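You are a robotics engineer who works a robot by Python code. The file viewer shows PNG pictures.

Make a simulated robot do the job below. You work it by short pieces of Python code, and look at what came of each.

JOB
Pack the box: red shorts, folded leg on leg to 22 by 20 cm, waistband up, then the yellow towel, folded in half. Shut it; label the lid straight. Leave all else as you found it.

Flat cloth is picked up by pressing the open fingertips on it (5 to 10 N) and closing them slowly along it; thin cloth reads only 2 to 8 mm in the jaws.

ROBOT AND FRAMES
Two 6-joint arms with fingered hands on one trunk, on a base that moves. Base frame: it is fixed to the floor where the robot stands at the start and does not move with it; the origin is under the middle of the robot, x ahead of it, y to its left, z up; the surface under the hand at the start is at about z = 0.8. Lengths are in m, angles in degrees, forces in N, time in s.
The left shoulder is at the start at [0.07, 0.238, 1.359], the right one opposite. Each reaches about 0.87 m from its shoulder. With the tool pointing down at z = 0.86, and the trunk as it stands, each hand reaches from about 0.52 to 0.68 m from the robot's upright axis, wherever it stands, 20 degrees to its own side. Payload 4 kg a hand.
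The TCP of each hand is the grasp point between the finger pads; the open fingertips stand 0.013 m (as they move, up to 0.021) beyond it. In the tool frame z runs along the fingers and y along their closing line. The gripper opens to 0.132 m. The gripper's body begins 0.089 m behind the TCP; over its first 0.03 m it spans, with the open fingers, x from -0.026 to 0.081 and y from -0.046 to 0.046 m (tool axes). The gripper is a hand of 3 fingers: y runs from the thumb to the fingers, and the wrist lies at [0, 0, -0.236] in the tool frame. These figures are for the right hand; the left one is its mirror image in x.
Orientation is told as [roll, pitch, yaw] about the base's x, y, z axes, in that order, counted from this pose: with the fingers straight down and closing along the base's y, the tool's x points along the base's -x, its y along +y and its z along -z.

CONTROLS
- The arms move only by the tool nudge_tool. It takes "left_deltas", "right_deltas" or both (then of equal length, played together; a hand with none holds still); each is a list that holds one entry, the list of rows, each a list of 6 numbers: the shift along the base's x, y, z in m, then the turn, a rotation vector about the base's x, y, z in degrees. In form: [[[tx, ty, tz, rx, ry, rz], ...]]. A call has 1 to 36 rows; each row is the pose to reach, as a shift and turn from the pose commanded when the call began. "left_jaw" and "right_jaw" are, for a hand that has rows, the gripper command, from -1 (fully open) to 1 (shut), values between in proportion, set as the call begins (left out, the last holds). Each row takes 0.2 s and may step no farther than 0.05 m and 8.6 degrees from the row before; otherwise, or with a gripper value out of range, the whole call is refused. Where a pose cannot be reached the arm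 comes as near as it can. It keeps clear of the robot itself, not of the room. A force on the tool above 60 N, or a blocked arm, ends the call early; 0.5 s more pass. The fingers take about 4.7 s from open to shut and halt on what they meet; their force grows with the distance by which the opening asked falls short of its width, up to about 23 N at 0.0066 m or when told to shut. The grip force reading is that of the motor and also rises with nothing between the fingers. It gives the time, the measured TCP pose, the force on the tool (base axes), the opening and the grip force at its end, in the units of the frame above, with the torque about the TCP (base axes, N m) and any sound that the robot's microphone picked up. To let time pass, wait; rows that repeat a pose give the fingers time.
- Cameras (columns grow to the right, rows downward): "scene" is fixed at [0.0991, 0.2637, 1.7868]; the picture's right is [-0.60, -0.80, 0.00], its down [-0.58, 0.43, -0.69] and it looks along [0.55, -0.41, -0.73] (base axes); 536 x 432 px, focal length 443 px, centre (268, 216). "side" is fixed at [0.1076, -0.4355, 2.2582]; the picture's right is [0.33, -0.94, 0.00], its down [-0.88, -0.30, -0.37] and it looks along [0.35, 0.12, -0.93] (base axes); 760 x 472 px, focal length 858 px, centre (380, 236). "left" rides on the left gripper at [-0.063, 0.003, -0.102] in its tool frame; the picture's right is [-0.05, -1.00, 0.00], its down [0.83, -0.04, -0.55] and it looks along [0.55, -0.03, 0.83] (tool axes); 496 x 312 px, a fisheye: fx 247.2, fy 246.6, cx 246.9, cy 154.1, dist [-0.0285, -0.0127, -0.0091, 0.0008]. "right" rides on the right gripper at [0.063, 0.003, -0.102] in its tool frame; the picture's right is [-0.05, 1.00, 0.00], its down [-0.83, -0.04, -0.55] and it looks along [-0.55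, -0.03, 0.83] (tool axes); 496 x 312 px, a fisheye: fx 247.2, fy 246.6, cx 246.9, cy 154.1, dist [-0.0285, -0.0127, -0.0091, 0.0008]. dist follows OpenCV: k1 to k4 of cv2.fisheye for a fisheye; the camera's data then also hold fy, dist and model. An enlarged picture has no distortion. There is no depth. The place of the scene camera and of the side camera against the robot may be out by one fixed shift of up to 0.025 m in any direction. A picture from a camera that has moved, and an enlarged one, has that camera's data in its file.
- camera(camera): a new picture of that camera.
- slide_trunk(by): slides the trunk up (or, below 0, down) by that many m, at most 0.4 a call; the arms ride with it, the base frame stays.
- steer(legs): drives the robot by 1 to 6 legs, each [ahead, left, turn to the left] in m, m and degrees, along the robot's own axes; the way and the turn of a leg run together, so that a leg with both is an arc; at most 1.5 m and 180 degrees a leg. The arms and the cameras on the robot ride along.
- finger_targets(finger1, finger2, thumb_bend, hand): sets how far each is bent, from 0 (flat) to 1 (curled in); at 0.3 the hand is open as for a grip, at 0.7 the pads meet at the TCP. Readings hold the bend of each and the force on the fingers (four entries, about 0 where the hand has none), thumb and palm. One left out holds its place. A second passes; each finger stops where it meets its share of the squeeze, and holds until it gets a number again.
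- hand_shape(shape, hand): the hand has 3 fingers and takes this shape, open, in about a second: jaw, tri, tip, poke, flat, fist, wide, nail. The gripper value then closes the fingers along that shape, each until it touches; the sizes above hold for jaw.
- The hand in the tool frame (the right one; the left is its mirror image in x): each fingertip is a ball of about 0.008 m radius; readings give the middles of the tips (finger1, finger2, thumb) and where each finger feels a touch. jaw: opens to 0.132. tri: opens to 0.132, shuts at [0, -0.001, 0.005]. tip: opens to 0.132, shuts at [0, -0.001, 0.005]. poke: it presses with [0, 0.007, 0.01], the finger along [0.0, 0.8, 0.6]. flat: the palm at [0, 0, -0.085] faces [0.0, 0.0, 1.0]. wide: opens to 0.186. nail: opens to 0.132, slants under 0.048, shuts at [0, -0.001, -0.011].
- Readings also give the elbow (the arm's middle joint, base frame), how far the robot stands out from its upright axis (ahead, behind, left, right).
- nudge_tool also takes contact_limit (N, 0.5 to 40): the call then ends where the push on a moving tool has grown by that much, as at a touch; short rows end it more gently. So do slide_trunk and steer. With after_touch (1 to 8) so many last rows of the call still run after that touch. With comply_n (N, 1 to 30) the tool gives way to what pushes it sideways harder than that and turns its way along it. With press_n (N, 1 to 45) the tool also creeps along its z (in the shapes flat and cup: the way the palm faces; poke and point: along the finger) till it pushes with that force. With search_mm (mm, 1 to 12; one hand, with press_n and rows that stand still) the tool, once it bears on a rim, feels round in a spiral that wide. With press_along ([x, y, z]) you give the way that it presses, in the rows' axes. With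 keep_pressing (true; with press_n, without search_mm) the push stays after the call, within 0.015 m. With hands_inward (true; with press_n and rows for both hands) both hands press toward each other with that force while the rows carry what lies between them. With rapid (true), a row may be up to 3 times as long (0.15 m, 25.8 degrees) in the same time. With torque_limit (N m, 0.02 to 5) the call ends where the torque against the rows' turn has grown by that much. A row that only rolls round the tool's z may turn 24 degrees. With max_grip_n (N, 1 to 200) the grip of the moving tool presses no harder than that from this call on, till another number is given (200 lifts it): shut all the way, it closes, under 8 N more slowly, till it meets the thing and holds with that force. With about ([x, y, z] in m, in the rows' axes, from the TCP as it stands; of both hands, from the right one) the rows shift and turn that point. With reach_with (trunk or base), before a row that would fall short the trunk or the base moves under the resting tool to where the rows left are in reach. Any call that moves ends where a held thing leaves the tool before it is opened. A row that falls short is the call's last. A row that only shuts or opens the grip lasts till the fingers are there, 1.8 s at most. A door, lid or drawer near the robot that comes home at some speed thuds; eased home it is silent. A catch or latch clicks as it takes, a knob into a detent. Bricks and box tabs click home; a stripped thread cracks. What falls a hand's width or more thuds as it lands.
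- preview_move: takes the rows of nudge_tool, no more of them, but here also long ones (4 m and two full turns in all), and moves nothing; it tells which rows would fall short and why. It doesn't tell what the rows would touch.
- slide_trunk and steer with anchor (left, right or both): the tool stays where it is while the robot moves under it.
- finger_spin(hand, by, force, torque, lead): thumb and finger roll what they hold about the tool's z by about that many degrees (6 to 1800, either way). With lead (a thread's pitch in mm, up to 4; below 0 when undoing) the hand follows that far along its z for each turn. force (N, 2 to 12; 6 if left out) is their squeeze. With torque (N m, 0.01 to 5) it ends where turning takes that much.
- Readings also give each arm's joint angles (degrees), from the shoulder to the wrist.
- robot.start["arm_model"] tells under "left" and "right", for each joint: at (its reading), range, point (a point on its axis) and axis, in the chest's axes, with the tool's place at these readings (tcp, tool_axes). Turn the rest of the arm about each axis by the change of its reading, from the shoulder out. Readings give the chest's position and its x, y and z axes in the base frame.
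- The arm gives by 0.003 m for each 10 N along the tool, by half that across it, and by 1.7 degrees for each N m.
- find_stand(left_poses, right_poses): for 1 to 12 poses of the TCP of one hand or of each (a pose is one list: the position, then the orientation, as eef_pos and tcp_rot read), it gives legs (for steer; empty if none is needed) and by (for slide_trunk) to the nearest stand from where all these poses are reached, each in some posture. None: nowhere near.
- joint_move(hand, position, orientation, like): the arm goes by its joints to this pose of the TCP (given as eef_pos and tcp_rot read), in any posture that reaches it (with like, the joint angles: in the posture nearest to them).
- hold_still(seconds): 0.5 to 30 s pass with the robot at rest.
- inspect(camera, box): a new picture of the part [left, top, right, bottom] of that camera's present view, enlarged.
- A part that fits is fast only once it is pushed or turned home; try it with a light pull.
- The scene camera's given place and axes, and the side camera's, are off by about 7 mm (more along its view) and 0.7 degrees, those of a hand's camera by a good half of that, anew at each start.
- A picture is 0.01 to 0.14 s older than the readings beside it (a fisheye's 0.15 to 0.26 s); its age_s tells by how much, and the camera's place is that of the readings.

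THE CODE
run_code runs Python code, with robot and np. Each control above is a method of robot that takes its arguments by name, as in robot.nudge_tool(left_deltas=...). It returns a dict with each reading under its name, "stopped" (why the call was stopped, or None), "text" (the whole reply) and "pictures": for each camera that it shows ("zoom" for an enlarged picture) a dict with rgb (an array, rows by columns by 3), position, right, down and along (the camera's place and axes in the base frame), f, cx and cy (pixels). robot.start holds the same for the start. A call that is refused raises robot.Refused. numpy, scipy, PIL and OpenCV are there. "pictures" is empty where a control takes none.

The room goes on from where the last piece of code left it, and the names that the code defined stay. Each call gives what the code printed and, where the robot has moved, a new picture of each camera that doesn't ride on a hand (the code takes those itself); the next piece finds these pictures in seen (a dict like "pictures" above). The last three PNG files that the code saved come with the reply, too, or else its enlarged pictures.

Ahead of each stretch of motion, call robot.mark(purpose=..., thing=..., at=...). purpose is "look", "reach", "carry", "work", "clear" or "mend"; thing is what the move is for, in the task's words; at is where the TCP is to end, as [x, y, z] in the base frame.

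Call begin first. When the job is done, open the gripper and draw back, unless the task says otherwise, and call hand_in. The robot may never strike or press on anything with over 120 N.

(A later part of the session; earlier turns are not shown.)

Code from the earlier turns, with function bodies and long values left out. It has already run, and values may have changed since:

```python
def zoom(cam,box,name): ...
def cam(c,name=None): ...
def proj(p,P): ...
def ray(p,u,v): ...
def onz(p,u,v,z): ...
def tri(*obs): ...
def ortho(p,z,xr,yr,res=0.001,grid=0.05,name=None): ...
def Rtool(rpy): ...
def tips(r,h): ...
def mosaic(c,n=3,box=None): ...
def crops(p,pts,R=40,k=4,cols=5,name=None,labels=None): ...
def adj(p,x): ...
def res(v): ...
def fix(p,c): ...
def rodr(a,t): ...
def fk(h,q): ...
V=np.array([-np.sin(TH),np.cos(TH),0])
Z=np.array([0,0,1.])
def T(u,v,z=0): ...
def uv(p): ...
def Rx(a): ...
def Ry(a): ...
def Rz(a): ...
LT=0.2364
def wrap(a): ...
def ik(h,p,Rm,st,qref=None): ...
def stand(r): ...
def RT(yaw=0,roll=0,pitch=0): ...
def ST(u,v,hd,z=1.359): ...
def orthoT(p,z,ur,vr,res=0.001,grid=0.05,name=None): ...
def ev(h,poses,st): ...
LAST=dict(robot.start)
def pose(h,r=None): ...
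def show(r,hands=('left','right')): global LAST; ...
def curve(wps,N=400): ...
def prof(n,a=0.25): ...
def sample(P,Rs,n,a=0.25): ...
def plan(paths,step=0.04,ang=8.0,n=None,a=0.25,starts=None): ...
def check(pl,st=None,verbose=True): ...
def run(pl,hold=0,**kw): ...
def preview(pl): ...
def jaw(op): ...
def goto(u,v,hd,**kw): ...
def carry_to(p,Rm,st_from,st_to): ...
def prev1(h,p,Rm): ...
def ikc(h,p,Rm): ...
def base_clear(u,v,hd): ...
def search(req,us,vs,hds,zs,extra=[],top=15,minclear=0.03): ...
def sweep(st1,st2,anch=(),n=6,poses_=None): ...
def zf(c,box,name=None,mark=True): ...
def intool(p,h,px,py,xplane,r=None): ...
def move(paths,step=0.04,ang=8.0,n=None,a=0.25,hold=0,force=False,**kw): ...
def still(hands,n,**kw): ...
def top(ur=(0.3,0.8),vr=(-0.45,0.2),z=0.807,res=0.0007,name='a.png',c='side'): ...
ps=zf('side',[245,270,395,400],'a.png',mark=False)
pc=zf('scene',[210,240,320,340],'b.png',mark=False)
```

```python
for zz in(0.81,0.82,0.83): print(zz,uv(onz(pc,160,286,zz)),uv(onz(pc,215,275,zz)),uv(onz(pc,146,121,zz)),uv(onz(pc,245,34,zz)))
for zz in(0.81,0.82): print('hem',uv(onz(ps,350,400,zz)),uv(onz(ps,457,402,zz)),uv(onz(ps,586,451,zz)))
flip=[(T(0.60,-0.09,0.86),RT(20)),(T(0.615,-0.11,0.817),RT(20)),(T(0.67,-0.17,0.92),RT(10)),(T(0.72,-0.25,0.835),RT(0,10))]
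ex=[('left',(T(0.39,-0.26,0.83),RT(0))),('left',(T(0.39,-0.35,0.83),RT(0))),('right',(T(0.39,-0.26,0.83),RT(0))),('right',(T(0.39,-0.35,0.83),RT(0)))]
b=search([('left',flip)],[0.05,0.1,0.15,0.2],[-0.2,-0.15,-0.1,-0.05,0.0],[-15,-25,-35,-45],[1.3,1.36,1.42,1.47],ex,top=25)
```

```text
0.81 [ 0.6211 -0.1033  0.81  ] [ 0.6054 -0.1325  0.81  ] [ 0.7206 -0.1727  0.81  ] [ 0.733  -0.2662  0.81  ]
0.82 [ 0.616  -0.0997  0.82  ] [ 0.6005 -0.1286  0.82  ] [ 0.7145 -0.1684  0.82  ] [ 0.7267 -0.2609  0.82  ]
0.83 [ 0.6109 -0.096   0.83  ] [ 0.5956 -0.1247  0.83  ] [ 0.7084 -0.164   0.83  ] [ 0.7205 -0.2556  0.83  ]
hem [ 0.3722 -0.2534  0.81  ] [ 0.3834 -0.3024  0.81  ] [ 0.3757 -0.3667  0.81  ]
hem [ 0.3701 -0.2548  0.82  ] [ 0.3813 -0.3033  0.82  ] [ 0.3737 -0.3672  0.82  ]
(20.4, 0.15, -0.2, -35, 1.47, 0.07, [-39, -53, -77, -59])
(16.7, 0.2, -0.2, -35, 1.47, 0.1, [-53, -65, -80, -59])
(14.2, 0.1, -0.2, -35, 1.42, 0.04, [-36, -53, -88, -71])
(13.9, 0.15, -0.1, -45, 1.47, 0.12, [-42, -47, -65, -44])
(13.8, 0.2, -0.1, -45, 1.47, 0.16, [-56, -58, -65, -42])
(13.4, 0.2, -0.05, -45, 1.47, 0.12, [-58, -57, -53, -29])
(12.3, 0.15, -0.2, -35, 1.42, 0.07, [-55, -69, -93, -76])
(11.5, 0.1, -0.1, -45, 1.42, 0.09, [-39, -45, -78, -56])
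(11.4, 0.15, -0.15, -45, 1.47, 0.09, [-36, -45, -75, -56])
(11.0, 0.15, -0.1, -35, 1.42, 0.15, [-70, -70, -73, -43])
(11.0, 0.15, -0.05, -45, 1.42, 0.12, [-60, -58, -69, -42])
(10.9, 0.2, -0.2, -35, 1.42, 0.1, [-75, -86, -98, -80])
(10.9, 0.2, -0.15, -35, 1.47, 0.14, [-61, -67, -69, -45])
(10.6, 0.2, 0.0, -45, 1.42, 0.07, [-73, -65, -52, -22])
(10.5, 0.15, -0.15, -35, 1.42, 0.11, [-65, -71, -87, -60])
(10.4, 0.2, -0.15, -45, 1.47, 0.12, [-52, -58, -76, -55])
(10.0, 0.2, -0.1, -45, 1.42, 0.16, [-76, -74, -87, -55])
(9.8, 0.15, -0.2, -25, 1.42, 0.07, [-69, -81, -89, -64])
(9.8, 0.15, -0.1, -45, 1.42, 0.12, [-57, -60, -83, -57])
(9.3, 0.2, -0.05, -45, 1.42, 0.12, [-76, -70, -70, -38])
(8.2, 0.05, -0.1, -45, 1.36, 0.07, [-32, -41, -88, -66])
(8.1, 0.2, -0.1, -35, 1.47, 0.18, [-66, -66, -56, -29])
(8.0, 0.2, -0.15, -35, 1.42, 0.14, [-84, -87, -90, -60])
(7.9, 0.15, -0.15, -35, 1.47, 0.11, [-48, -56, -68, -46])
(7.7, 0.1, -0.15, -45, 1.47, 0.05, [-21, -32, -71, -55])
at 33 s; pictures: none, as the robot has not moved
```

```python
robot.mark(purpose='mend',thing='red shorts, waist corner that stayed folded back',at=T(0.618,-0.10,0.817).round(3).tolist())
hov=(T(0.60,-0.09,0.865),RT(20))
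sweep(stand(LAST),ST(0.15,-0.13,-44,1.469),('left',),poses_={'left':hov},n=4)
move({'left':[(T(0.57,-0.15,0.90),RT(12)),hov]},step=0.035)
goto(0.15,-0.13,-44,anchor='left')
pL=cam('left','b.png'); z=zoom('left',[130,30,370,250],'c.png'); p=top()
```

```text
0.0 gap 0.07 | l tcp [ 0.6  -0.09  0.86] mg 26 el [0.35 0.07 1.19] q [  8.  29.  67.  29. -78. 146.] | r tcp [-0.1  -0.67  1.12] mg 28 el [-0.38 -0.54  1.43]
0.3 gap 0.06 | l tcp [ 0.6  -0.09  0.86] mg 20 el [0.36 0.1  1.18] q [ -3.  28.  82.  28. -80. 152.] | r tcp [-0.03 -0.69  1.12] mg 28 el [-0.31 -0.56  1.43]
0.7 gap 0.07 | l tcp [ 0.6  -0.09  0.86] mg 16 el [0.38 0.12 1.18] q [-12.  26.  93.  25. -81. 156.] | r tcp [ 0.04 -0.7   1.12] mg 28 el [-0.24 -0.57  1.43]
1.0 gap 0.11 | l tcp [ 0.6  -0.09  0.86] mg 13 el [0.39 0.13 1.18] q [-21.  22. 103.  20. -81. 159.] | r tcp [ 0.11 -0.71  1.12] mg 28 el [-0.17 -0.59  1.43]
 plan left rows 8 margin 22 maxdq 5 v range -0.24 0.07 bad [] qend [  8.  29.  67.  29. -78. 146.] elbow [0.35 0.07 1.19]
t=34.9 stopped=None base [-0.0337 -0.0934  1.4686] hd -47.0
  left uvz [ 0.6006 -0.0899  0.8654] yaw,roll,pitch [20.3 -0.   0.1] F [-0.1  0.   0. ] open 0.049 grip 0.0 ff [0.0, 0.0, 0.1, 0.0, 0.0, 0.0] q [7.3, 29.4, 0.0, 67.4, 30.0, -77.5, 146.3]
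   left joints allow a turn about the tool's z of: [310.0, -20.0]
t=39.1 stopped=None base [ 0.152  -0.1286  1.4686] hd -44.1
  left uvz [ 0.601  -0.0929  0.8655] yaw,roll,pitch [20.3 -0.1 -0.1] F [ 0.2 -0.   0. ] open 0.049 grip 0.0 ff [0.0, 0.0, 0.0, 0.1, 0.0, 0.1] q [-21.1, 21.1, 0.0, 103.0, 19.8, -80.9, 159.2]
  right uvz [ 0.1121 -0.7121  1.1244] yaw,roll,pitch [-44.1   0.1   0.1] F [0.1 0.5 0. ] open 0.1319 grip 0.0 ff [0.0, 0.0, 0.0, 0.0, 0.1, 0.1] q [-16.2, 85.4, 0.0, 116.0, 78.7, -77.5, -63.4]
c.png (496, 496, 3) {'position': array([ 0.6622, -0.011 ,  0.9678]), 'right': array([ 0.4734, -0.8808,  0.0016]), 'down': array([-0.7339, -0.3935,  0.5537]), 'along': array([-0.4871, -0.2632, -0.8328]), 'f': 413.1, 'cx': 239.8, 'cy': 282.2, 'age_s': 0.247}
at 39 s; pictures: scene, side, b.png, c.png, a.png
```

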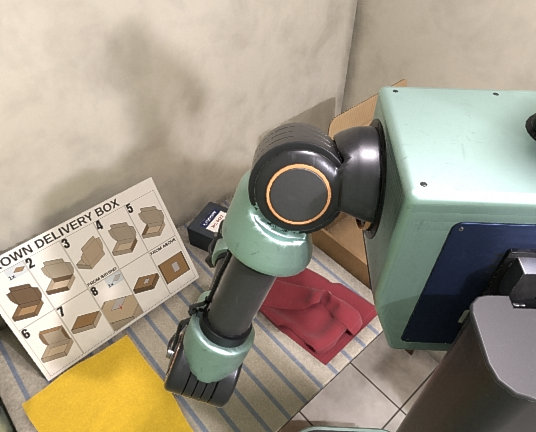

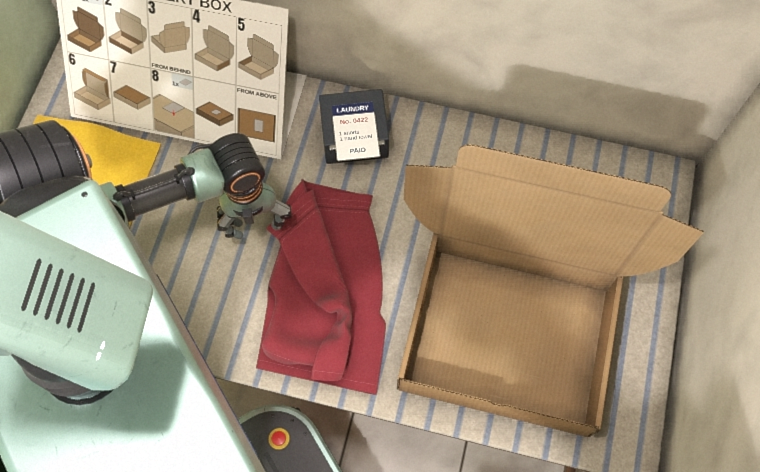

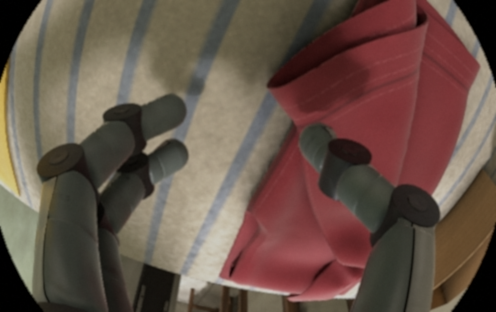

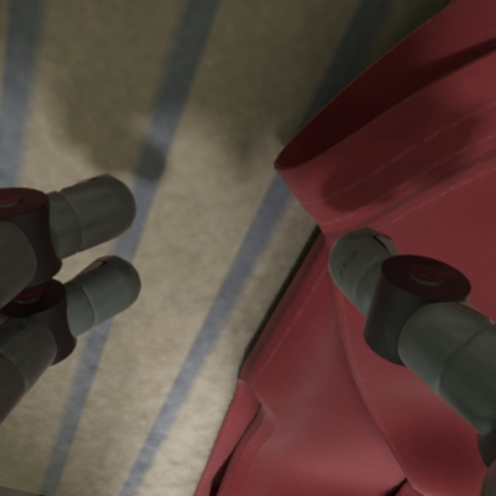

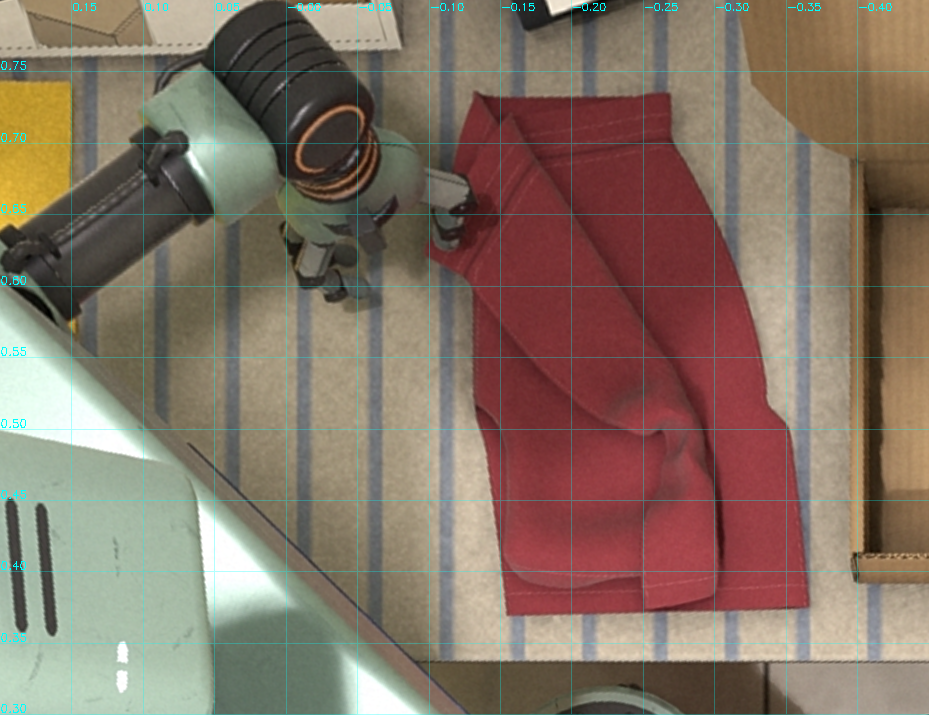

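```python
pz=zf('side',[250,195,310,255],'a.png',mark=False)
s_px=proj(p,T(0.6243,-0.0989,0.807))
for ob in [[(p,*s_px),(z,275,163)],[(p,*s_px),(pc,160,286)],[(z,275,163),(pc,160,286)]]:
    X,e=tri(*ob); print(uv(X),e)
X,e=tri((z,330,235),(pc,215,275)); print('band low',uv(X),e)
```

```text
[ 0.6204 -0.1004  0.8161] [0.0008027371425864233, 0.0008027371425862539]
[ 0.6198 -0.1013  0.8154] [0.001282926344872344, 0.0012829263448723139]
[ 0.6192 -0.101   0.8139] [0.0008132922283067925, 0.0008132922283067911]
band low [ 0.6025 -0.1315  0.8167] [0.0015688275932438194, 0.001568827593243888]
at 39 s; pictures: a.png
```

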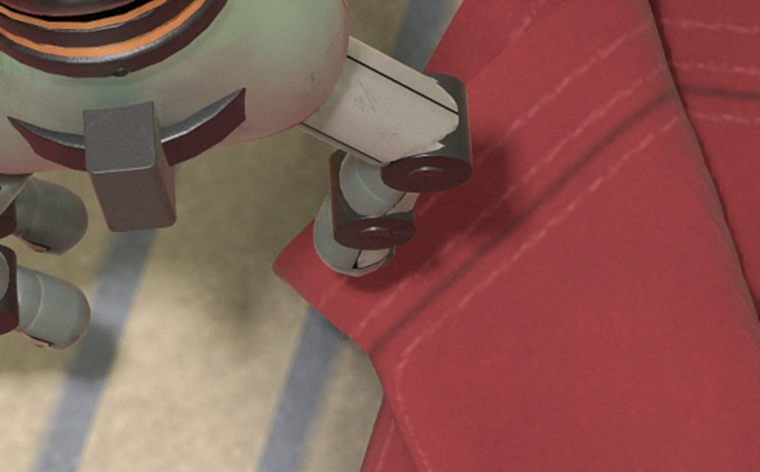

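```python
Rs=RT(20)@Rx(25)
pin=T(0.6277,-0.1215,0.8228); Ps=pin-Rs@np.array([0,0,0.005])
print(uv(Ps+Rs@np.array([0,0.031,0.006])),uv(Ps+Rs@np.array([0,-0.034,0.005])))
back=Rz(5)@np.array([-0.35,0.94,0])
move({'left':[(Ps+back*0.014+Z*0.02,Rs),(Ps+back*0.008+Z*0.002,Rs)]},step=0.015)
move({'left':[(Ps,Rs)]},step=0.004,contact_limit=5)
pL=cam('left','b.png')
still(('left',),8,left_jaw=1)
print(LAST['left_fingertips'])
z=zoom('left',[130,30,370,250],'c.png'); pz=zf('side',[230,175,330,265],'a.png',mark=False)
```

```text
[ 0.6182 -0.0955  0.8088] [ 0.6382 -0.1505  0.8372]
 plan left rows 6 margin 13 maxdq 11 v range -0.08 0.19 bad [] qend [-27.  26.  93.  40. -43. 147.] elbow [0.39 0.17 1.2 ]
t=40.7 stopped=None base [ 0.151  -0.1285  1.4686] hd -44.1
  left uvz [ 0.6235 -0.1127  0.8298] yaw,roll,pitch [ 22.  -23.3  -8.8] F [-0.2  0.3  0.2] open 0.049 grip 0.1 ff [0.0, 0.1, 0.0, 0.0, 0.0, 0.0] q [-27.6, 26.2, 0.0, 93.4, 40.1, -43.5, 147.4]
   left joints allow a turn about the tool's z of: [320.0, -20.0]
 plan left rows 3 margin 25 maxdq 1 v range -0.03 0.17 bad [] qend [-26.  25.  92.  39. -44. 147.] elbow [0.39 0.16 1.19]
t=41.9 stopped=None base [ 0.1508 -0.1282  1.4686] hd -44.1
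  left uvz [ 0.6275 -0.1189  0.8273] yaw,roll,pitch [ 22.1 -23.4  -9.3] F [0.1 0.1 1. ] open 0.049 grip 0.1 ff [0.2, 0.8, 0.0, 0.0, 0.1, 0.0] q [-26.3, 25.3, 0.0, 92.3, 39.6, -43.6, 146.7]
   left joints allow a turn about the tool's z of: [310.0, -20.0]
t=45.8 stopped=None base [ 0.1509 -0.1283  1.4686] hd -44.1
  left uvz [ 0.6272 -0.119   0.8269] yaw,roll,pitch [ 22.  -23.5  -9.3] F [-0.2  0.   0. ] open 0.0 grip 23.3 ff [0.0, 0.1, 0.0, 0.0, 0.1, 0.0] q [-26.3, 25.2, 0.0, 92.2, 39.6, -43.5, 146.6]
   left joints allow a turn about the tool's z of: [310.0, -20.0]
[[-0.0117, 0.0032, 0.0056], [0.0115, 0.0056, 0.0069], [0.0002, -0.0068, 0.0047]]
c.png (496, 496, 3) {'position': array([0.6726, 0.004 , 0.918 ]), 'right': array([ 0.4308, -0.7961,  0.4251]), 'down': array([-0.8362, -0.175 ,  0.5197]), 'along': array([-0.3394, -0.5793, -0.7411]), 'f': 413.1, 'cx': 239.8, 'cy': 282.2, 'age_s': 0.247}
at 46 s; pictures: scene, side, b.png, c.png, a.png
```

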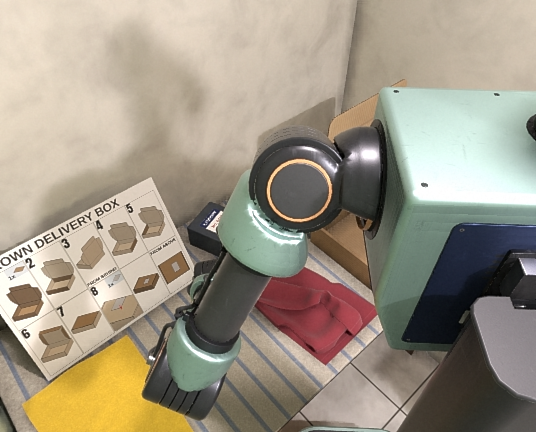

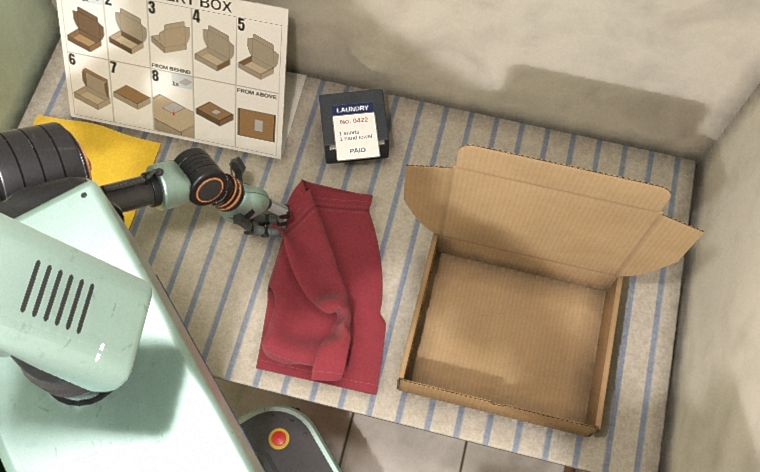

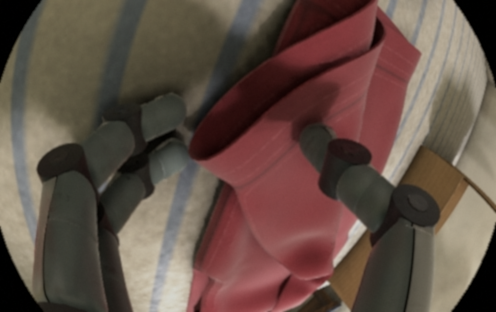

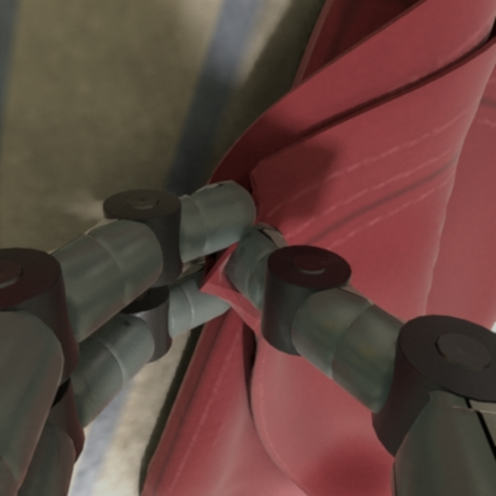

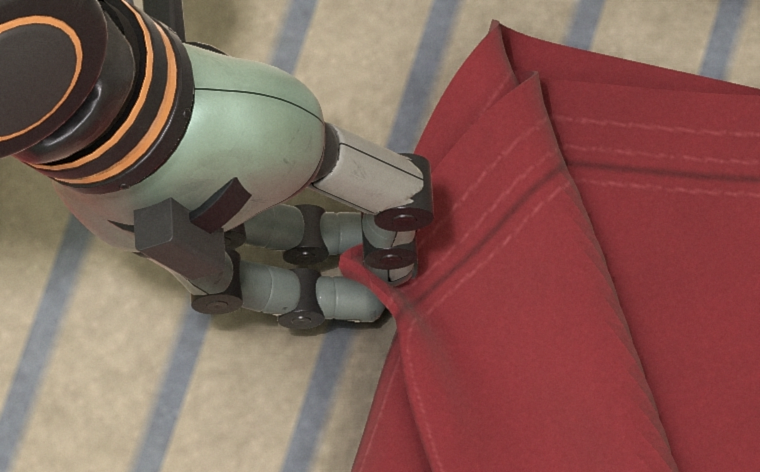

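```python
robot.mark(purpose='work',thing='red shorts, waist corner onto waist corner',at=T(0.718,-0.25,0.84).round(3).tolist())
move({'left':[(T(0.637,-0.135,0.868),RT(20)@Rx(20)),(T(0.67,-0.18,0.905),RT(22)@Rx(10)),(T(0.705,-0.23,0.888),RT(25)@Rx(0)),(T(0.718,-0.252,0.845),RT(27)@Rx(-8))]},step=0.02)
pL=cam('left','b.png'); p=top(); pc=zf('scene',[210,230,390,375],'c.png',mark=False)
```

```text
plan left rows 17 margin 13 maxdq 8 v range -0.28 0.16 bad [] qend [ 25.   6.  49.   2. -82. 158.] elbow [ 0.5  -0.09  1.19]
t=49.7 stopped=None base [ 0.1516 -0.1296  1.4686] hd -44.1
  left uvz [ 0.7175 -0.2521  0.8445] yaw,roll,pitch [26.9  7.   3.7] F [-0.4  0.2 -0.3] open 0.0 grip 23.2 ff [0.0, 0.0, 0.1, 0.1, 0.1, 0.0] q [23.9, 6.2, 0.0, 51.0, 2.9, -82.3, 157.4]
   left joints allow a turn about the tool's z of: [330.0, -10.0]
at 50 s; pictures: scene, side, b.png, a.png, c.png
```

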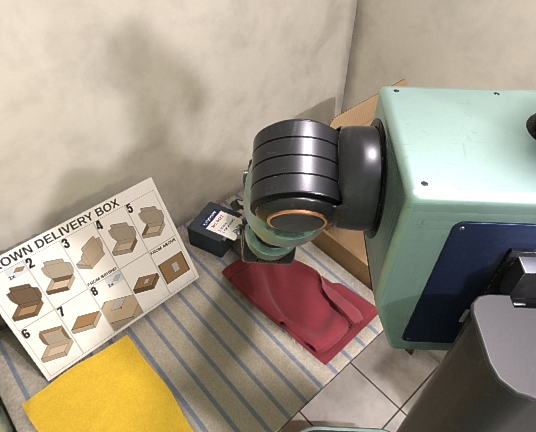

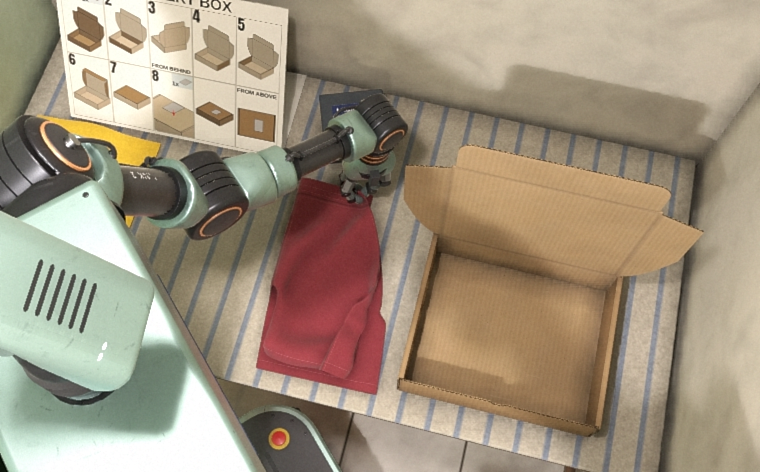

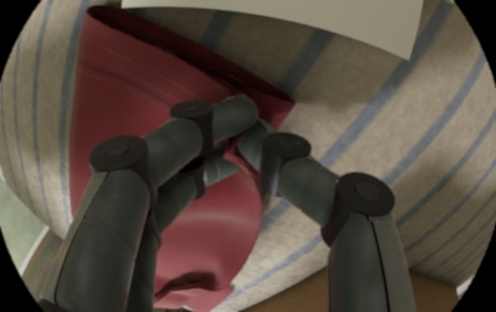

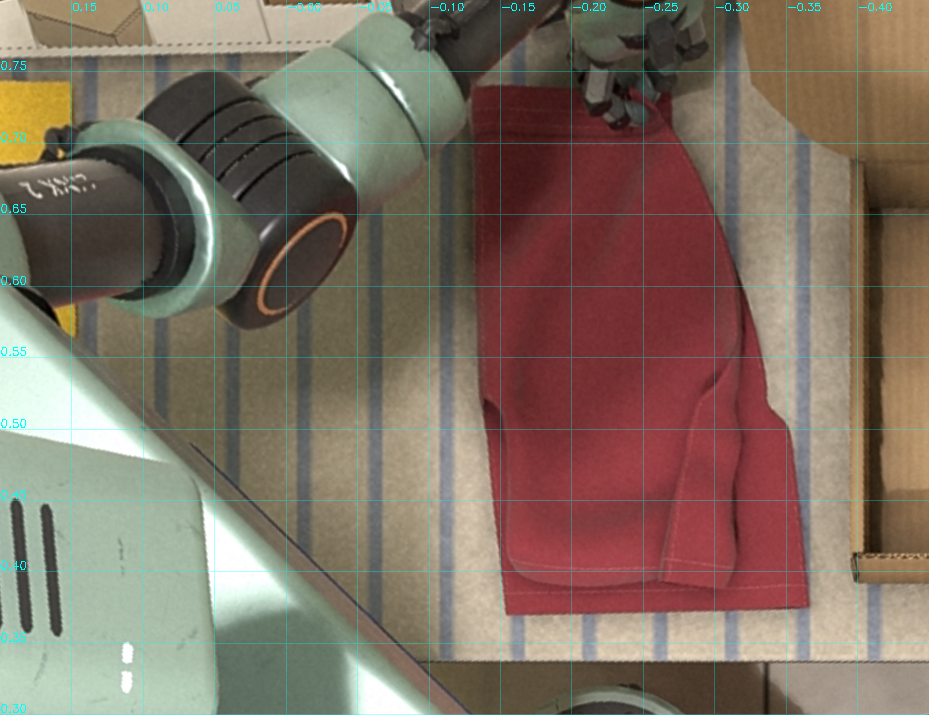

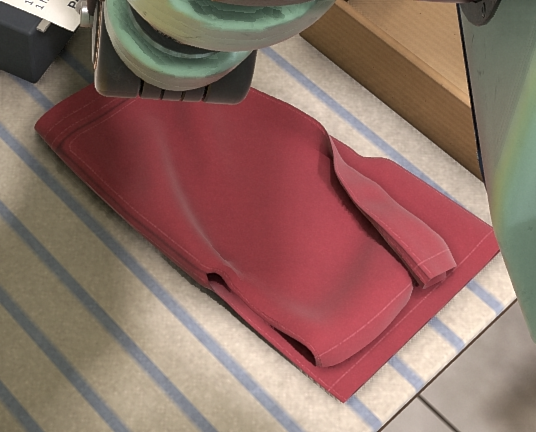

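```python
move({'left':[(T(0.716,-0.253,0.830),RT(27)@Rx(-8))]},step=0.01)
robot.mark(purpose='clear',thing='red shorts',at=T(0.62,-0.2,0.91).round(3).tolist())
still(('left',),5,left_jaw=jaw(0.035))
move({'left':[(T(0.719,-0.257,0.862),RT(25)@Rx(-6)),(T(0.68,-0.235,0.905),RT(15)),(T(0.60,-0.22,0.915),RT(0))]},step=0.03)
pL=cam('left','b.png'); p=top(); pc=zf('scene',[280,270,390,370],'c.png',mark=False)
```

```text
plan left rows 2 margin 14 maxdq 4 v range -0.28 -0.10 bad [] qend [ 26.   6.  45.   2. -78. 158.] elbow [ 0.51 -0.1   1.2 ]
t=50.7 stopped=None base [ 0.1518 -0.13    1.4686] hd -44.1
  left uvz [ 0.7172 -0.2531  0.8303] yaw,roll,pitch [27.4  7.5  3.4] F [0.  0.  0.3] open 0.0 grip 22.8 ff [0.1, 0.1, 0.1, 0.0, 0.0, 0.0] q [25.6, 5.7, 0.0, 45.6, 1.9, -78.7, 158.1]
   left joints allow a turn about the tool's z of: [330.0, -10.0]
t=52.6 stopped=None base [ 0.1518 -0.1298  1.4686] hd -44.1
  left uvz [ 0.7167 -0.2531  0.8304] yaw,roll,pitch [27.5  7.5  3.4] F [ 0.1 -0.3  0.3] open 0.0372 grip 0.0 ff [0.0, 0.0, 0.0, 0.0, 0.1, 0.0] q [25.5, 5.6, 0.0, 45.8, 1.9, -78.8, 158.1]
   left joints allow a turn about the tool's z of: [330.0, -10.0]
 plan left rows 9 margin 14 maxdq 13 v range -0.28 0.00 bad [] qend [ -5.   2. 102.   2. -96. 134.] elbow [0.37 0.   1.15]
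t=55.1 stopped=None base [ 0.1511 -0.1293  1.4686] hd -44.1
  left uvz [ 0.6    -0.2194  0.9151] yaw,roll,pitch [-0.3  0.1  0.1] F [ 0.1  0.2 -0.1] open 0.0372 grip 0.1 ff [0.0, 0.0, 0.1, 0.0, 0.0, 0.0] q [-5.5, 2.1, 0.0, 101.8, 2.1, -96.4, 134.3]
   left joints allow a turn about the tool's z of: [300.0, -30.0]
at 55 s; pictures: scene, side, b.png, a.png, c.png
```

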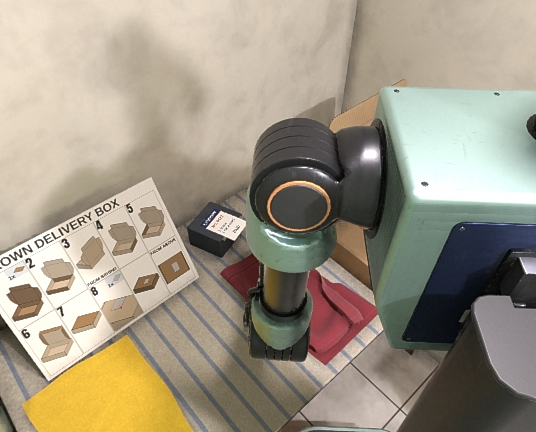

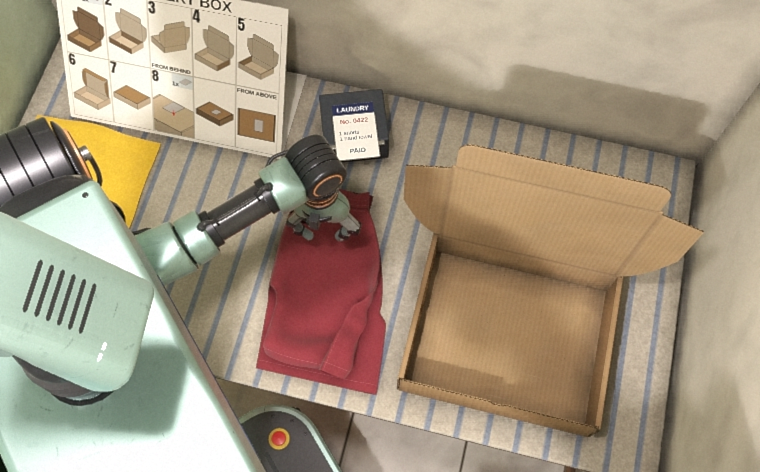

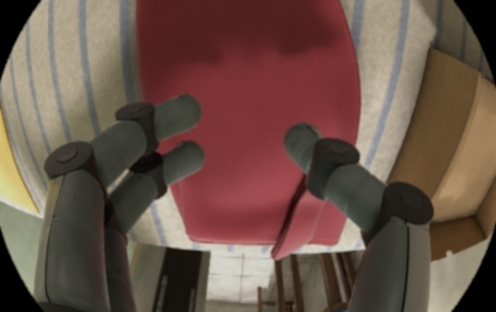

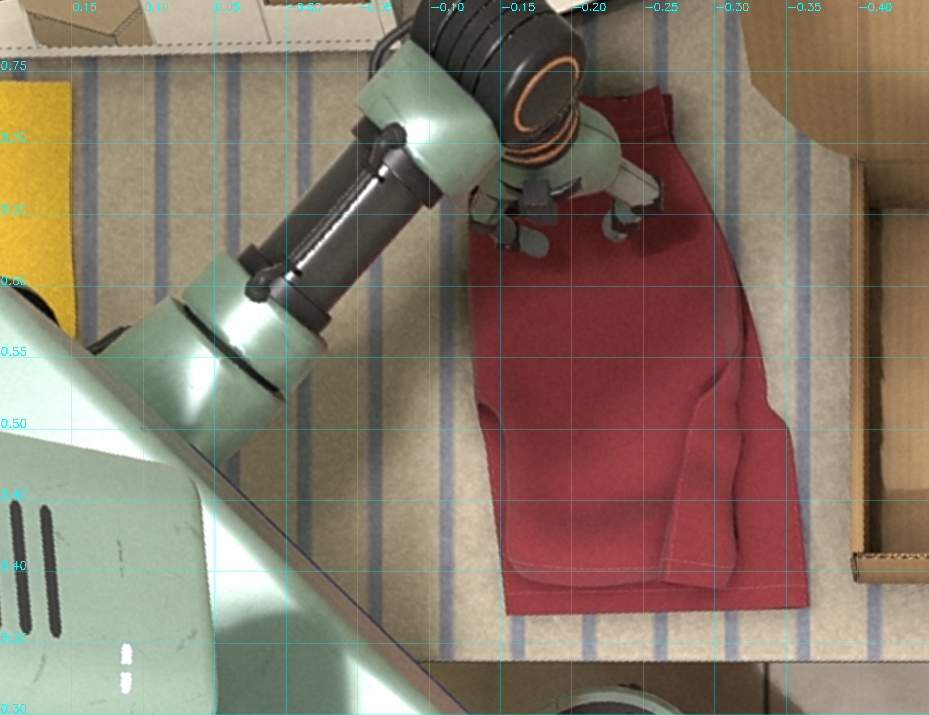

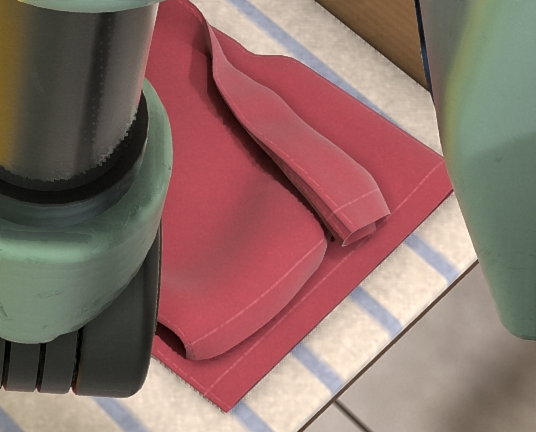

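```python
ps=zf('side',[255,285,395,395],'a.png',mark=False)
z=zoom('left',[170,170,350,270],'b.png')
s_px=proj(p,T(0.394,-0.264,0.807)); X,e=tri((p,*s_px),(pc,344,246)); print('corner',uv(X),e)
s_px=proj(p,T(0.386,-0.309,0.807)); X,e=tri((p,*s_px),(pc,389,214)); print('roll end',uv(X),e)
s_px=proj(p,T(0.514,-0.288,0.807)); X,e=tri((p,*s_px),(pc,216,82)); print('notch',uv(X),e)
s_px=proj(p,T(0.402,-0.162,0.807)); X,e=tri((p,*s_px),(pc,193,358)); print('inner',uv(X),e)
```

```text
b.png (496, 496, 3) {'position': array([ 0.6796, -0.1588,  1.0171]), 'right': array([ 0.1333, -0.991 , -0.0018]), 'down': array([-0.8231, -0.1117,  0.5568]), 'along': array([-0.5521, -0.0727, -0.8306]), 'f': 587.0, 'cx': 207.3, 'cy': 66.2, 'age_s': 0.246}
corner [ 0.3892 -0.2663  0.8246] [0.0009225937170753606, 0.0009225937170753256]
roll end [ 0.387  -0.3091  0.8101] [0.001618779061500022, 0.001618779061499994]
notch [ 0.5089 -0.29    0.828 ] [0.001206854982019069, 0.0012068549820191503]
inner [ 0.4024 -0.1619  0.8067] [0.0003604200254026191, 0.00036042002540265645]
at 55 s; pictures: a.png, b.png
```

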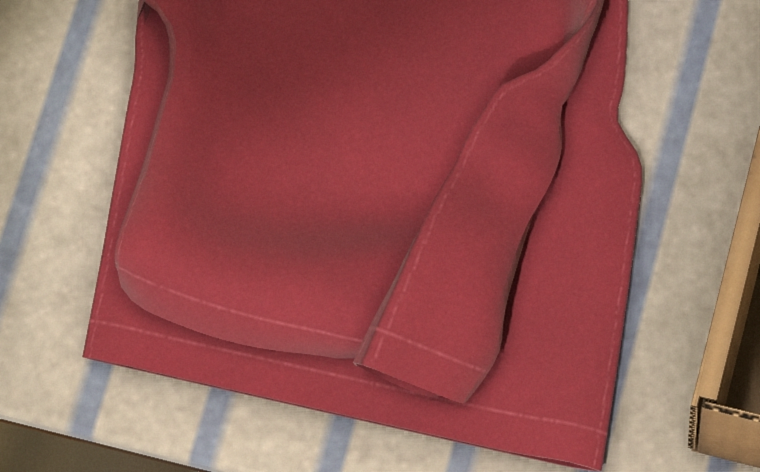

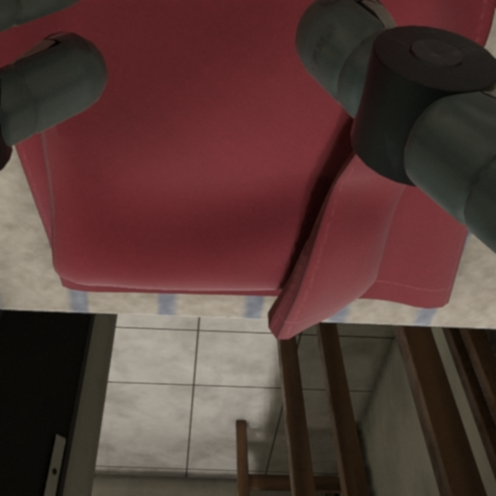

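```python
from scipy.optimize import minimize, differential_evolution
def two(u,vc,z,s,tL,tR,pL_,pR_=None,yaw=0):
    pR_=pL_ if pR_ is None else pR_
    d=Rz(yaw)@V*s/2; c=T(u,vc,z)
    # roll<0 puts the wrist to the left; pitch<0 points the fingers away from the robot
    return {'left':(c+d,Rz(yaw)@RT(-90,-tL,-pL_)),'right':(c-d,Rz(yaw)@RT(-90,tR,-pR_))}
def score(h,p,Rm,st):
    s=ik(h,p,Rm,st)
    if s is None:
        sh=Rz(st[2])@np.array([0.067,0.2378*(1 if h=='left' else -1),0])+[st[0],st[1],st[3]]
        return -60-100*abs(np.linalg.norm(p-LT*Rm[:,2]-sh)-0.55)
    e=uv(s['el']); w=uv(s['wr'])
    return min(s['mg'],s['q'][2]-22,(0.385-e[1])*500,(e[1]+0.79)*500,(0.38-w[1])*500,(w[1]+0.79)*500,abs(s['q'][4])-8)
def costbox(x,s=0.14,vc=-0.544,ret=False):
    u,v,hd,z,tL,tR,p2=x; st=ST(u,v,hd,z)
    ps=[two(0.615,vc,0.975,s,tL,tR,28),two(0.53,vc,0.91,s,tL,tR,(28+p2)/2),two(0.46,vc,0.85,s,tL,tR,p2)]
    sc=[score(h,*P[h],st) for P in ps for h in P]
    if ret: return np.round(sc),base_clear(u,v,hd)
    return -min(min(sc),(base_clear(u,v,hd)-0.03)*500,8)+0.1*max(tL,tR)+0.03*(tL+tR)
import time; t0=time.time()
for lim in(45,35):
    r_=differential_evolution(costbox,[(-0.05,0.3),(-0.5,-0.05),(-55,0),(1.25,1.485),(0,lim),(0,lim),(0,10)],maxiter=35,popsize=10,seed=1,polish=False,tol=1e-3)
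    print(r_.x.round(3),costbox(r_.x,ret=True),time.time()-t0)
```

```text
[ -0.043  -0.325 -28.623   1.388   0.586   0.02    3.582] (array([ -4.,  -8., -13., -15., -15., -13.]), np.float64(0.0)) 4.123680830001831
[ -0.05   -0.419 -16.295   1.475   0.475   0.463   3.84 ] (array([ -6.,  -7., -12., -11., -11.,  -7.]), np.float64(0.0)) 8.23707103729248
at 55 s; pictures: none, as the robot has not moved
```

```python
_pts=[[sx*(0.19+0.06*np.cos(a)),sy*(0.19+0.06*np.sin(a)),0] for sx in(-1,1) for sy in(-1,1) for a in np.radians(np.arange(0,91,15))]
for t in np.linspace(-0.19,0.19,20): _pts+=[[t,.25,0],[t,-.25,0],[.25,t,0],[-.25,t,0]]
_pts=np.array(_pts)
def base_clear(u,v,hd):
    P=_pts@Rz(hd).T+[u,v,0]; a=P[:,0]-0.01; b=P[:,1]+0.49
    d=np.hypot(np.maximum(a,0),np.maximum(b,0))+np.minimum(np.maximum(a,b),0)
    return min(d.min(),0.40-P[:,1].max(),P[:,1].min()+0.78)
def costbox(x,s=0.14,vc=-0.544,ret=False):
    u,v,hd,z,tL,tR,p2=x; st=ST(u,v,hd,z)
    ps=[two(0.615,vc,0.975,s,tL,tR,28),two(0.53,vc,0.91,s,tL,tR,(28+p2)/2),two(0.46,vc,0.85,s,tL,tR,p2)]
    sc=[score(h,*P[h],st) for P in ps for h in P]
    if ret: return np.round(sc),base_clear(u,v,hd)
    return -min(min(sc),8)+max(0,0.03-base_clear(u,v,hd))*2000+0.1*max(tL,tR)+0.03*(tL+tR)
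for lim in(50,35,25):
    r_=differential_evolution(costbox,[(-0.2,0.3),(-0.5,0.05),(-55,0),(1.15,1.485),(0,lim),(0,lim),(0,10)],maxiter=70,popsize=12,seed=1,polish=False,tol=1e-3)
    print(r_.x.round(3),costbox(r_.x,ret=True))
```

```text
[  0.139  -0.214 -47.288   1.435  49.997  21.642   2.242] (array([23., -1.,  6.,  0., -1., -1.]), np.float64(0.032624695335503474))
[  0.117  -0.207 -43.707   1.477  34.459   6.6     0.862] (array([-0., -8., -9., -6., -9., -6.]), np.float64(0.030045715425124558))
[  0.127  -0.2   -48.317   1.48   24.797   3.209   3.335] (array([ -5., -14., -14., -13., -15.,  -8.]), np.float64(0.03130101475222827))
at 55 s; pictures: none, as the robot has not moved
```

```python
def two(u,vc,z,s,tL,tR,pL_,pR_,yaw=0,yL=0,yR=0):
    d=Rz(yaw)@V*s/2; c=T(u,vc,z)
    return {'left':(c+d,Rz(yaw+yL)@RT(-90,-tL,-pL_)),'right':(c-d,Rz(yaw+yR)@RT(-90,tR,-pR_))}
def boxposes(x,s,vc):
    u,v,hd,z,tL,tR,p1L,p1R,p2L,p2R,yaw,yL,yR=x
    return [two(0.61,vc,0.975,s,tL,tR,p1L,p1R,yaw,yL,yR),two(0.53,vc,0.91,s,tL,tR,(p1L+p2L)/2,(p1R+p2R)/2,yaw,yL,yR),two(0.46,vc,0.85,s,tL,tR,p2L,p2R,yaw,yL,yR)]
def costbox(x,s=0.15,vc=-0.544,ret=False):
    u,v,hd,z,tL,tR=x[:6]; st=ST(u,v,hd,z)
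    sc=[score(h,*P[h],st) for P in boxposes(x,s,vc) for h in P]
    if ret: return np.round(sc),base_clear(u,v,hd)
    return -min(min(sc),6)+max(0,0.03-base_clear(u,v,hd))*2000+0.1*max(tL,tR)+0.03*(tL+tR)+0.1*abs(x[10])+0.03*np.abs(x[11:]).sum()+0.03*np.abs(x[8:10]).sum()
for lim,yw in((40,0.1),(40,10),(30,10)):
    r_=differential_evolution(costbox,[(-0.1,0.3),(-0.4,0.05),(-55,-10),(1.25,1.485),(0,lim),(0,lim),(18,40),(18,45),(-25,15),(-20,15),(-yw,0),(-15,15),(-15,15)],maxiter=70,popsize=8,seed=1,polish=False,tol=1e-3)
    print(r_.x.round(2),costbox(r_.x,ret=True))
```

```text
[  0.13  -0.18 -48.27   1.27  33.52  30.22  21.03  32.29 -22.33  -0.72  -0.02  -9.84   0.29] (array([14.,  9.,  7., 10.,  6.,  8.]), np.float64(0.040777674822554136))
[ -0.    -0.11 -41.6    1.26  17.64   2.76  18.1   41.69 -17.06  10.36  -0.64 -14.48 -11.89] (array([15.,  5.,  9.,  5.,  8.,  9.]), np.float64(0.04800234983960612))
[  0.01  -0.12 -42.67   1.27  10.69   4.42  18.98  38.38 -20.24   5.29  -7.33  -1.9   -0.41] (array([8., 7., 6., 7., 8., 7.]), np.float64(0.045911400097100874))
at 55 s; pictures: none, as the robot has not moved
```

```python
xbox=r_.x.copy()
def costpick(x,ret=False,s=0.15,uc=0.555,vc=-0.227):
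    u,v,hd,z,tL,tR=x; st=ST(u,v,hd,z)
    ps=[two(uc,vc,zz,s,tL,tR,0,0) for zz in(0.815,0.87)]
    sc=[score(h,*P[h],st) for P in ps for h in P]
    if ret: return np.round(sc),base_clear(u,v,hd),[ik(h,*ps[0][h],st)['q'].round(0) for h in ps[0]]
    return -min(min(sc),6)+max(0,0.035-base_clear(u,v,hd))*2000+0.2*max(tL,tR)+0.03*(tL+tR)
for hb in((-30,5),(-30,-20)):
    r_=differential_evolution(costpick,[(-0.2,0.2),(-0.3,0.15),hb,(1.15,1.485),(0,30),(0,30)],maxiter=60,popsize=10,seed=1,polish=False,tol=1e-3)
    print(r_.x.round(3),costpick(r_.x,ret=True))
hemfix=[(T(0.405,-0.27,0.836),RT(0)@Rx(25)),(T(0.40,-0.31,0.865),RT(0)@Rx(18)),(T(0.39,-0.345,0.835),RT(0)@Rx(10))]
b=search([('left',hemfix)],[-0.15,-0.1,-0.05,0,0.05],[-0.18,-0.14,-0.1,-0.06],[-20,-30,-37,-44,-50],[1.3,1.36,1.42,1.47],top=20)
```

```text
[-0.111 -0.198 -2.051  1.152  0.023  0.033] (array([7., 8., 6., 8.]), np.float64(0.03768187822652703), [array([ 64., -16.,  32.,  -7., -97.,  16.]), array([ 65., -15.,  30.,  -6., -96.,  11.])])
[ -0.02   -0.057 -20.188   1.244  16.63   15.71 ] (array([6., 8., 6., 6.]), np.float64(0.14633946057701394), [array([  27.,   -9.,   80.,    7., -101.,   26.]), array([ 55., -14.,  30.,   8., -89.,  -9.])])
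(28.5, -0.15, -0.1, -50, 1.42, 0.06, [])
(27.8, -0.15, -0.1, -50, 1.47, 0.06, [])
(26.2, -0.15, -0.1, -50, 1.36, 0.06, [])
(25.4, -0.15, -0.06, -50, 1.36, 0.1, [])
(25.1, -0.15, -0.06, -50, 1.42, 0.1, [])
(22.1, -0.1, -0.1, -50, 1.36, 0.06, [])
(21.8, -0.1, -0.1, -50, 1.42, 0.06, [])
(21.5, -0.1, -0.1, -50, 1.47, 0.06, [])
(21.1, -0.15, -0.1, -44, 1.42, 0.06, [])
(20.2, -0.15, -0.1, -44, 1.36, 0.06, [])
(18.5, -0.15, -0.1, -44, 1.47, 0.06, [])
(18.2, -0.15, -0.06, -44, 1.42, 0.1, [])
(18.1, -0.15, -0.06, -50, 1.3, 0.1, [])
(17.8, -0.1, -0.06, -50, 1.47, 0.1, [])
(16.9, -0.15, -0.1, -44, 1.3, 0.06, [])
(16.5, -0.15, -0.06, -50, 1.47, 0.1, [])
(16.0, -0.15, -0.1, -50, 1.3, 0.06, [])
(16.0, -0.15, -0.06, -44, 1.36, 0.1, [])
(16.0, -0.1, -0.06, -50, 1.42, 0.1, [])
(15.1, -0.15, -0.06, -44, 1.3, 0.1, [])
at 55 s; pictures: none, as the robot has not moved
```

```python
robot.mark(purpose='mend',thing='red shorts, hem corner that stayed folded back',at=T(0.408,-0.284,0.835).round(3).tolist())
sweep(stand(LAST),ST(-0.08,-0.10,-46,1.469),n=4)
goto(-0.08,-0.10,-46)
Rs=RT(-5)@Rx(25)
pin=T(0.408,-0.286,0.831); Ps=pin-Rs@np.array([0,0,0.005])
move({'left':[(Ps+V*0.025+Z*0.022,Rs)]},step=0.025)
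z=zoom('left',[130,30,370,250],'b.png'); ps=zf('side',[255,285,395,395],'a.png')
```

```text
0.0 gap 0.11 | l tcp [ 0.6  -0.22  0.92] mg 18 el [0.37 0.   1.15] | r tcp [ 0.11 -0.71  1.12] mg 28 el [-0.17 -0.59  1.42]
0.3 gap 0.06 | l tcp [ 0.52 -0.21  0.92] mg 18 el [0.3  0.01 1.15] | r tcp [ 0.03 -0.7   1.12] mg 28 el [-0.26 -0.57  1.42]
0.7 gap 0.05 | l tcp [ 0.44 -0.21  0.92] mg 18 el [0.22 0.02 1.15] | r tcp [-0.06 -0.69  1.12] mg 28 el [-0.34 -0.56  1.42]
1.0 gap 0.06 | l tcp [ 0.37 -0.2   0.92] mg 18 el [0.15 0.02 1.15] | r tcp [-0.14 -0.68  1.12] mg 28 el [-0.42 -0.55  1.42]
t=57.3 stopped=None base [-0.0774 -0.0926  1.4686] hd -45.9
  left uvz [ 0.369  -0.1969  0.9161] yaw,roll,pitch [-2.1  0.1  0.1] F [ 0.   0.  -0.3] open 0.0372 grip 0.0 ff [0.0, 0.0, 0.0, 0.1, 0.0, 0.1] q [-5.5, 1.9, 0.0, 101.8, 2.0, -96.5, 134.2]
  right uvz [-0.1341 -0.6744  1.124 ] yaw,roll,pitch [-45.9   0.1  -0. ] F [-0.5  0.5  0.1] open 0.1319 grip 0.2 ff [0.1, 0.0, 0.0, 0.1, 0.0, 0.0] q [-16.3, 85.5, 0.0, 116.0, 78.7, -77.4, -63.4]
 plan left rows 6 margin 20 maxdq 7 v range -0.19 0.05 bad [] qend [ -2.  10.  83.  32. -66. 123.] elbow [0.19 0.05 1.15]
t=59.1 stopped=None base [-0.0745 -0.0928  1.4686] hd -45.9
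  left uvz [ 0.4104 -0.2584  0.8572] yaw,roll,pitch [ -5.7 -24.8   2.5] F [-0.1  0.2  0.2] open 0.0372 grip 0.0 ff [0.1, 0.0, 0.0, 0.0, 0.1, 0.1] q [-2.6, 10.5, 0.0, 83.0, 31.6, -65.6, 123.3]
   left joints allow a turn about the tool's z of: [290.0, -40.0]
b.png (496, 496, 3) {'position': array([ 0.4946, -0.1765,  0.9484]), 'right': array([ 0.0502, -0.9056,  0.4211]), 'down': array([-0.8298,  0.1968,  0.5222]), 'along': array([-0.5557, -0.3757, -0.7416]), 'f': 413.1, 'cx': 239.8, 'cy': 282.2, 'age_s': 0.238}
at 59 s; pictures: scene, side, b.png, a.png
```

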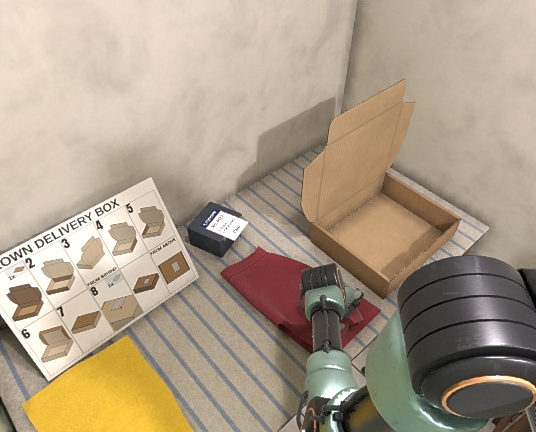

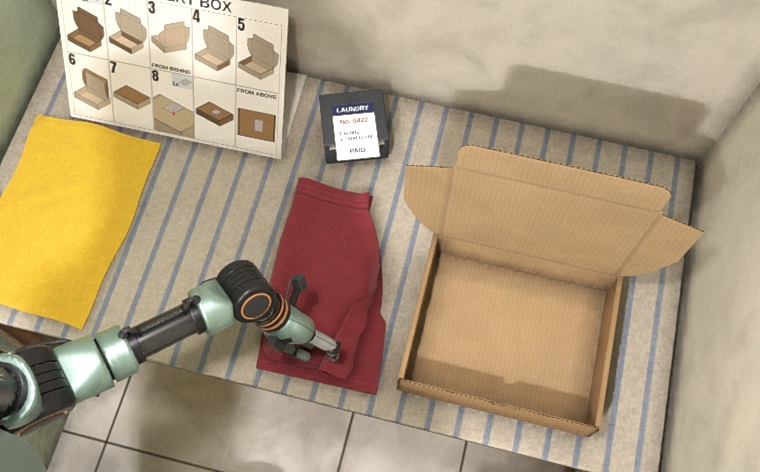

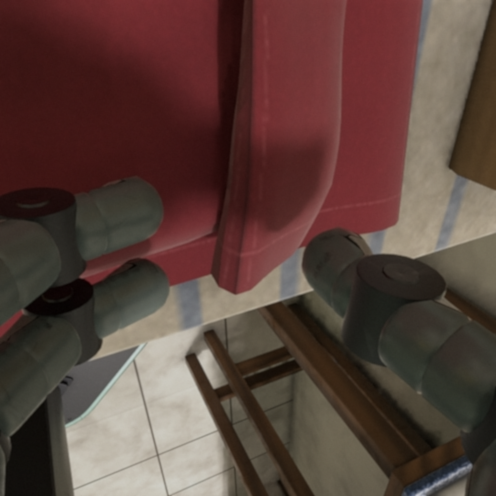

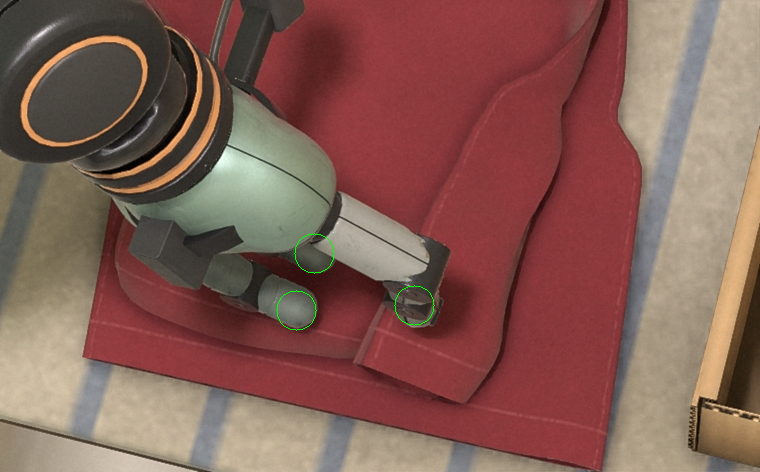

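```python
for a_,b_ in[((237,293),(368,367)),((214,283),(355,364)),((303,245),(466,402)),((399,225),(603,470))]:
    X,e=tri((z,*a_),(ps,*b_)); print(uv(X),e)
z2=zoom('left',[200,120,300,190],'b.png'); pc=zf('scene',[310,300,385,365],'c.png',mark=False)
```

```text
[ 0.3858 -0.268   0.8372] [0.0017605827065315586, 0.0017605827065314595]
[ 0.3874 -0.2619  0.8298] [0.00162921449702158, 0.0016292144970216401]
[ 0.3855 -0.3075  0.8188] [0.001430122217654408, 0.001430122217654448]
[ 0.3753 -0.3676  0.812 ] [0.00058477550913049, 0.0005847755091305753]
b.png (496, 496, 3) {'position': array([ 0.4946, -0.1765,  0.9484]), 'right': array([ 0.0502, -0.9056,  0.4211]), 'down': array([-0.8298,  0.1968,  0.5222]), 'along': array([-0.5557, -0.3757, -0.7416]), 'f': 1198.6, 'cx': 232.1, 'cy': 243.5, 'age_s': 0.238}
at 59 s; pictures: b.png, c.png
```

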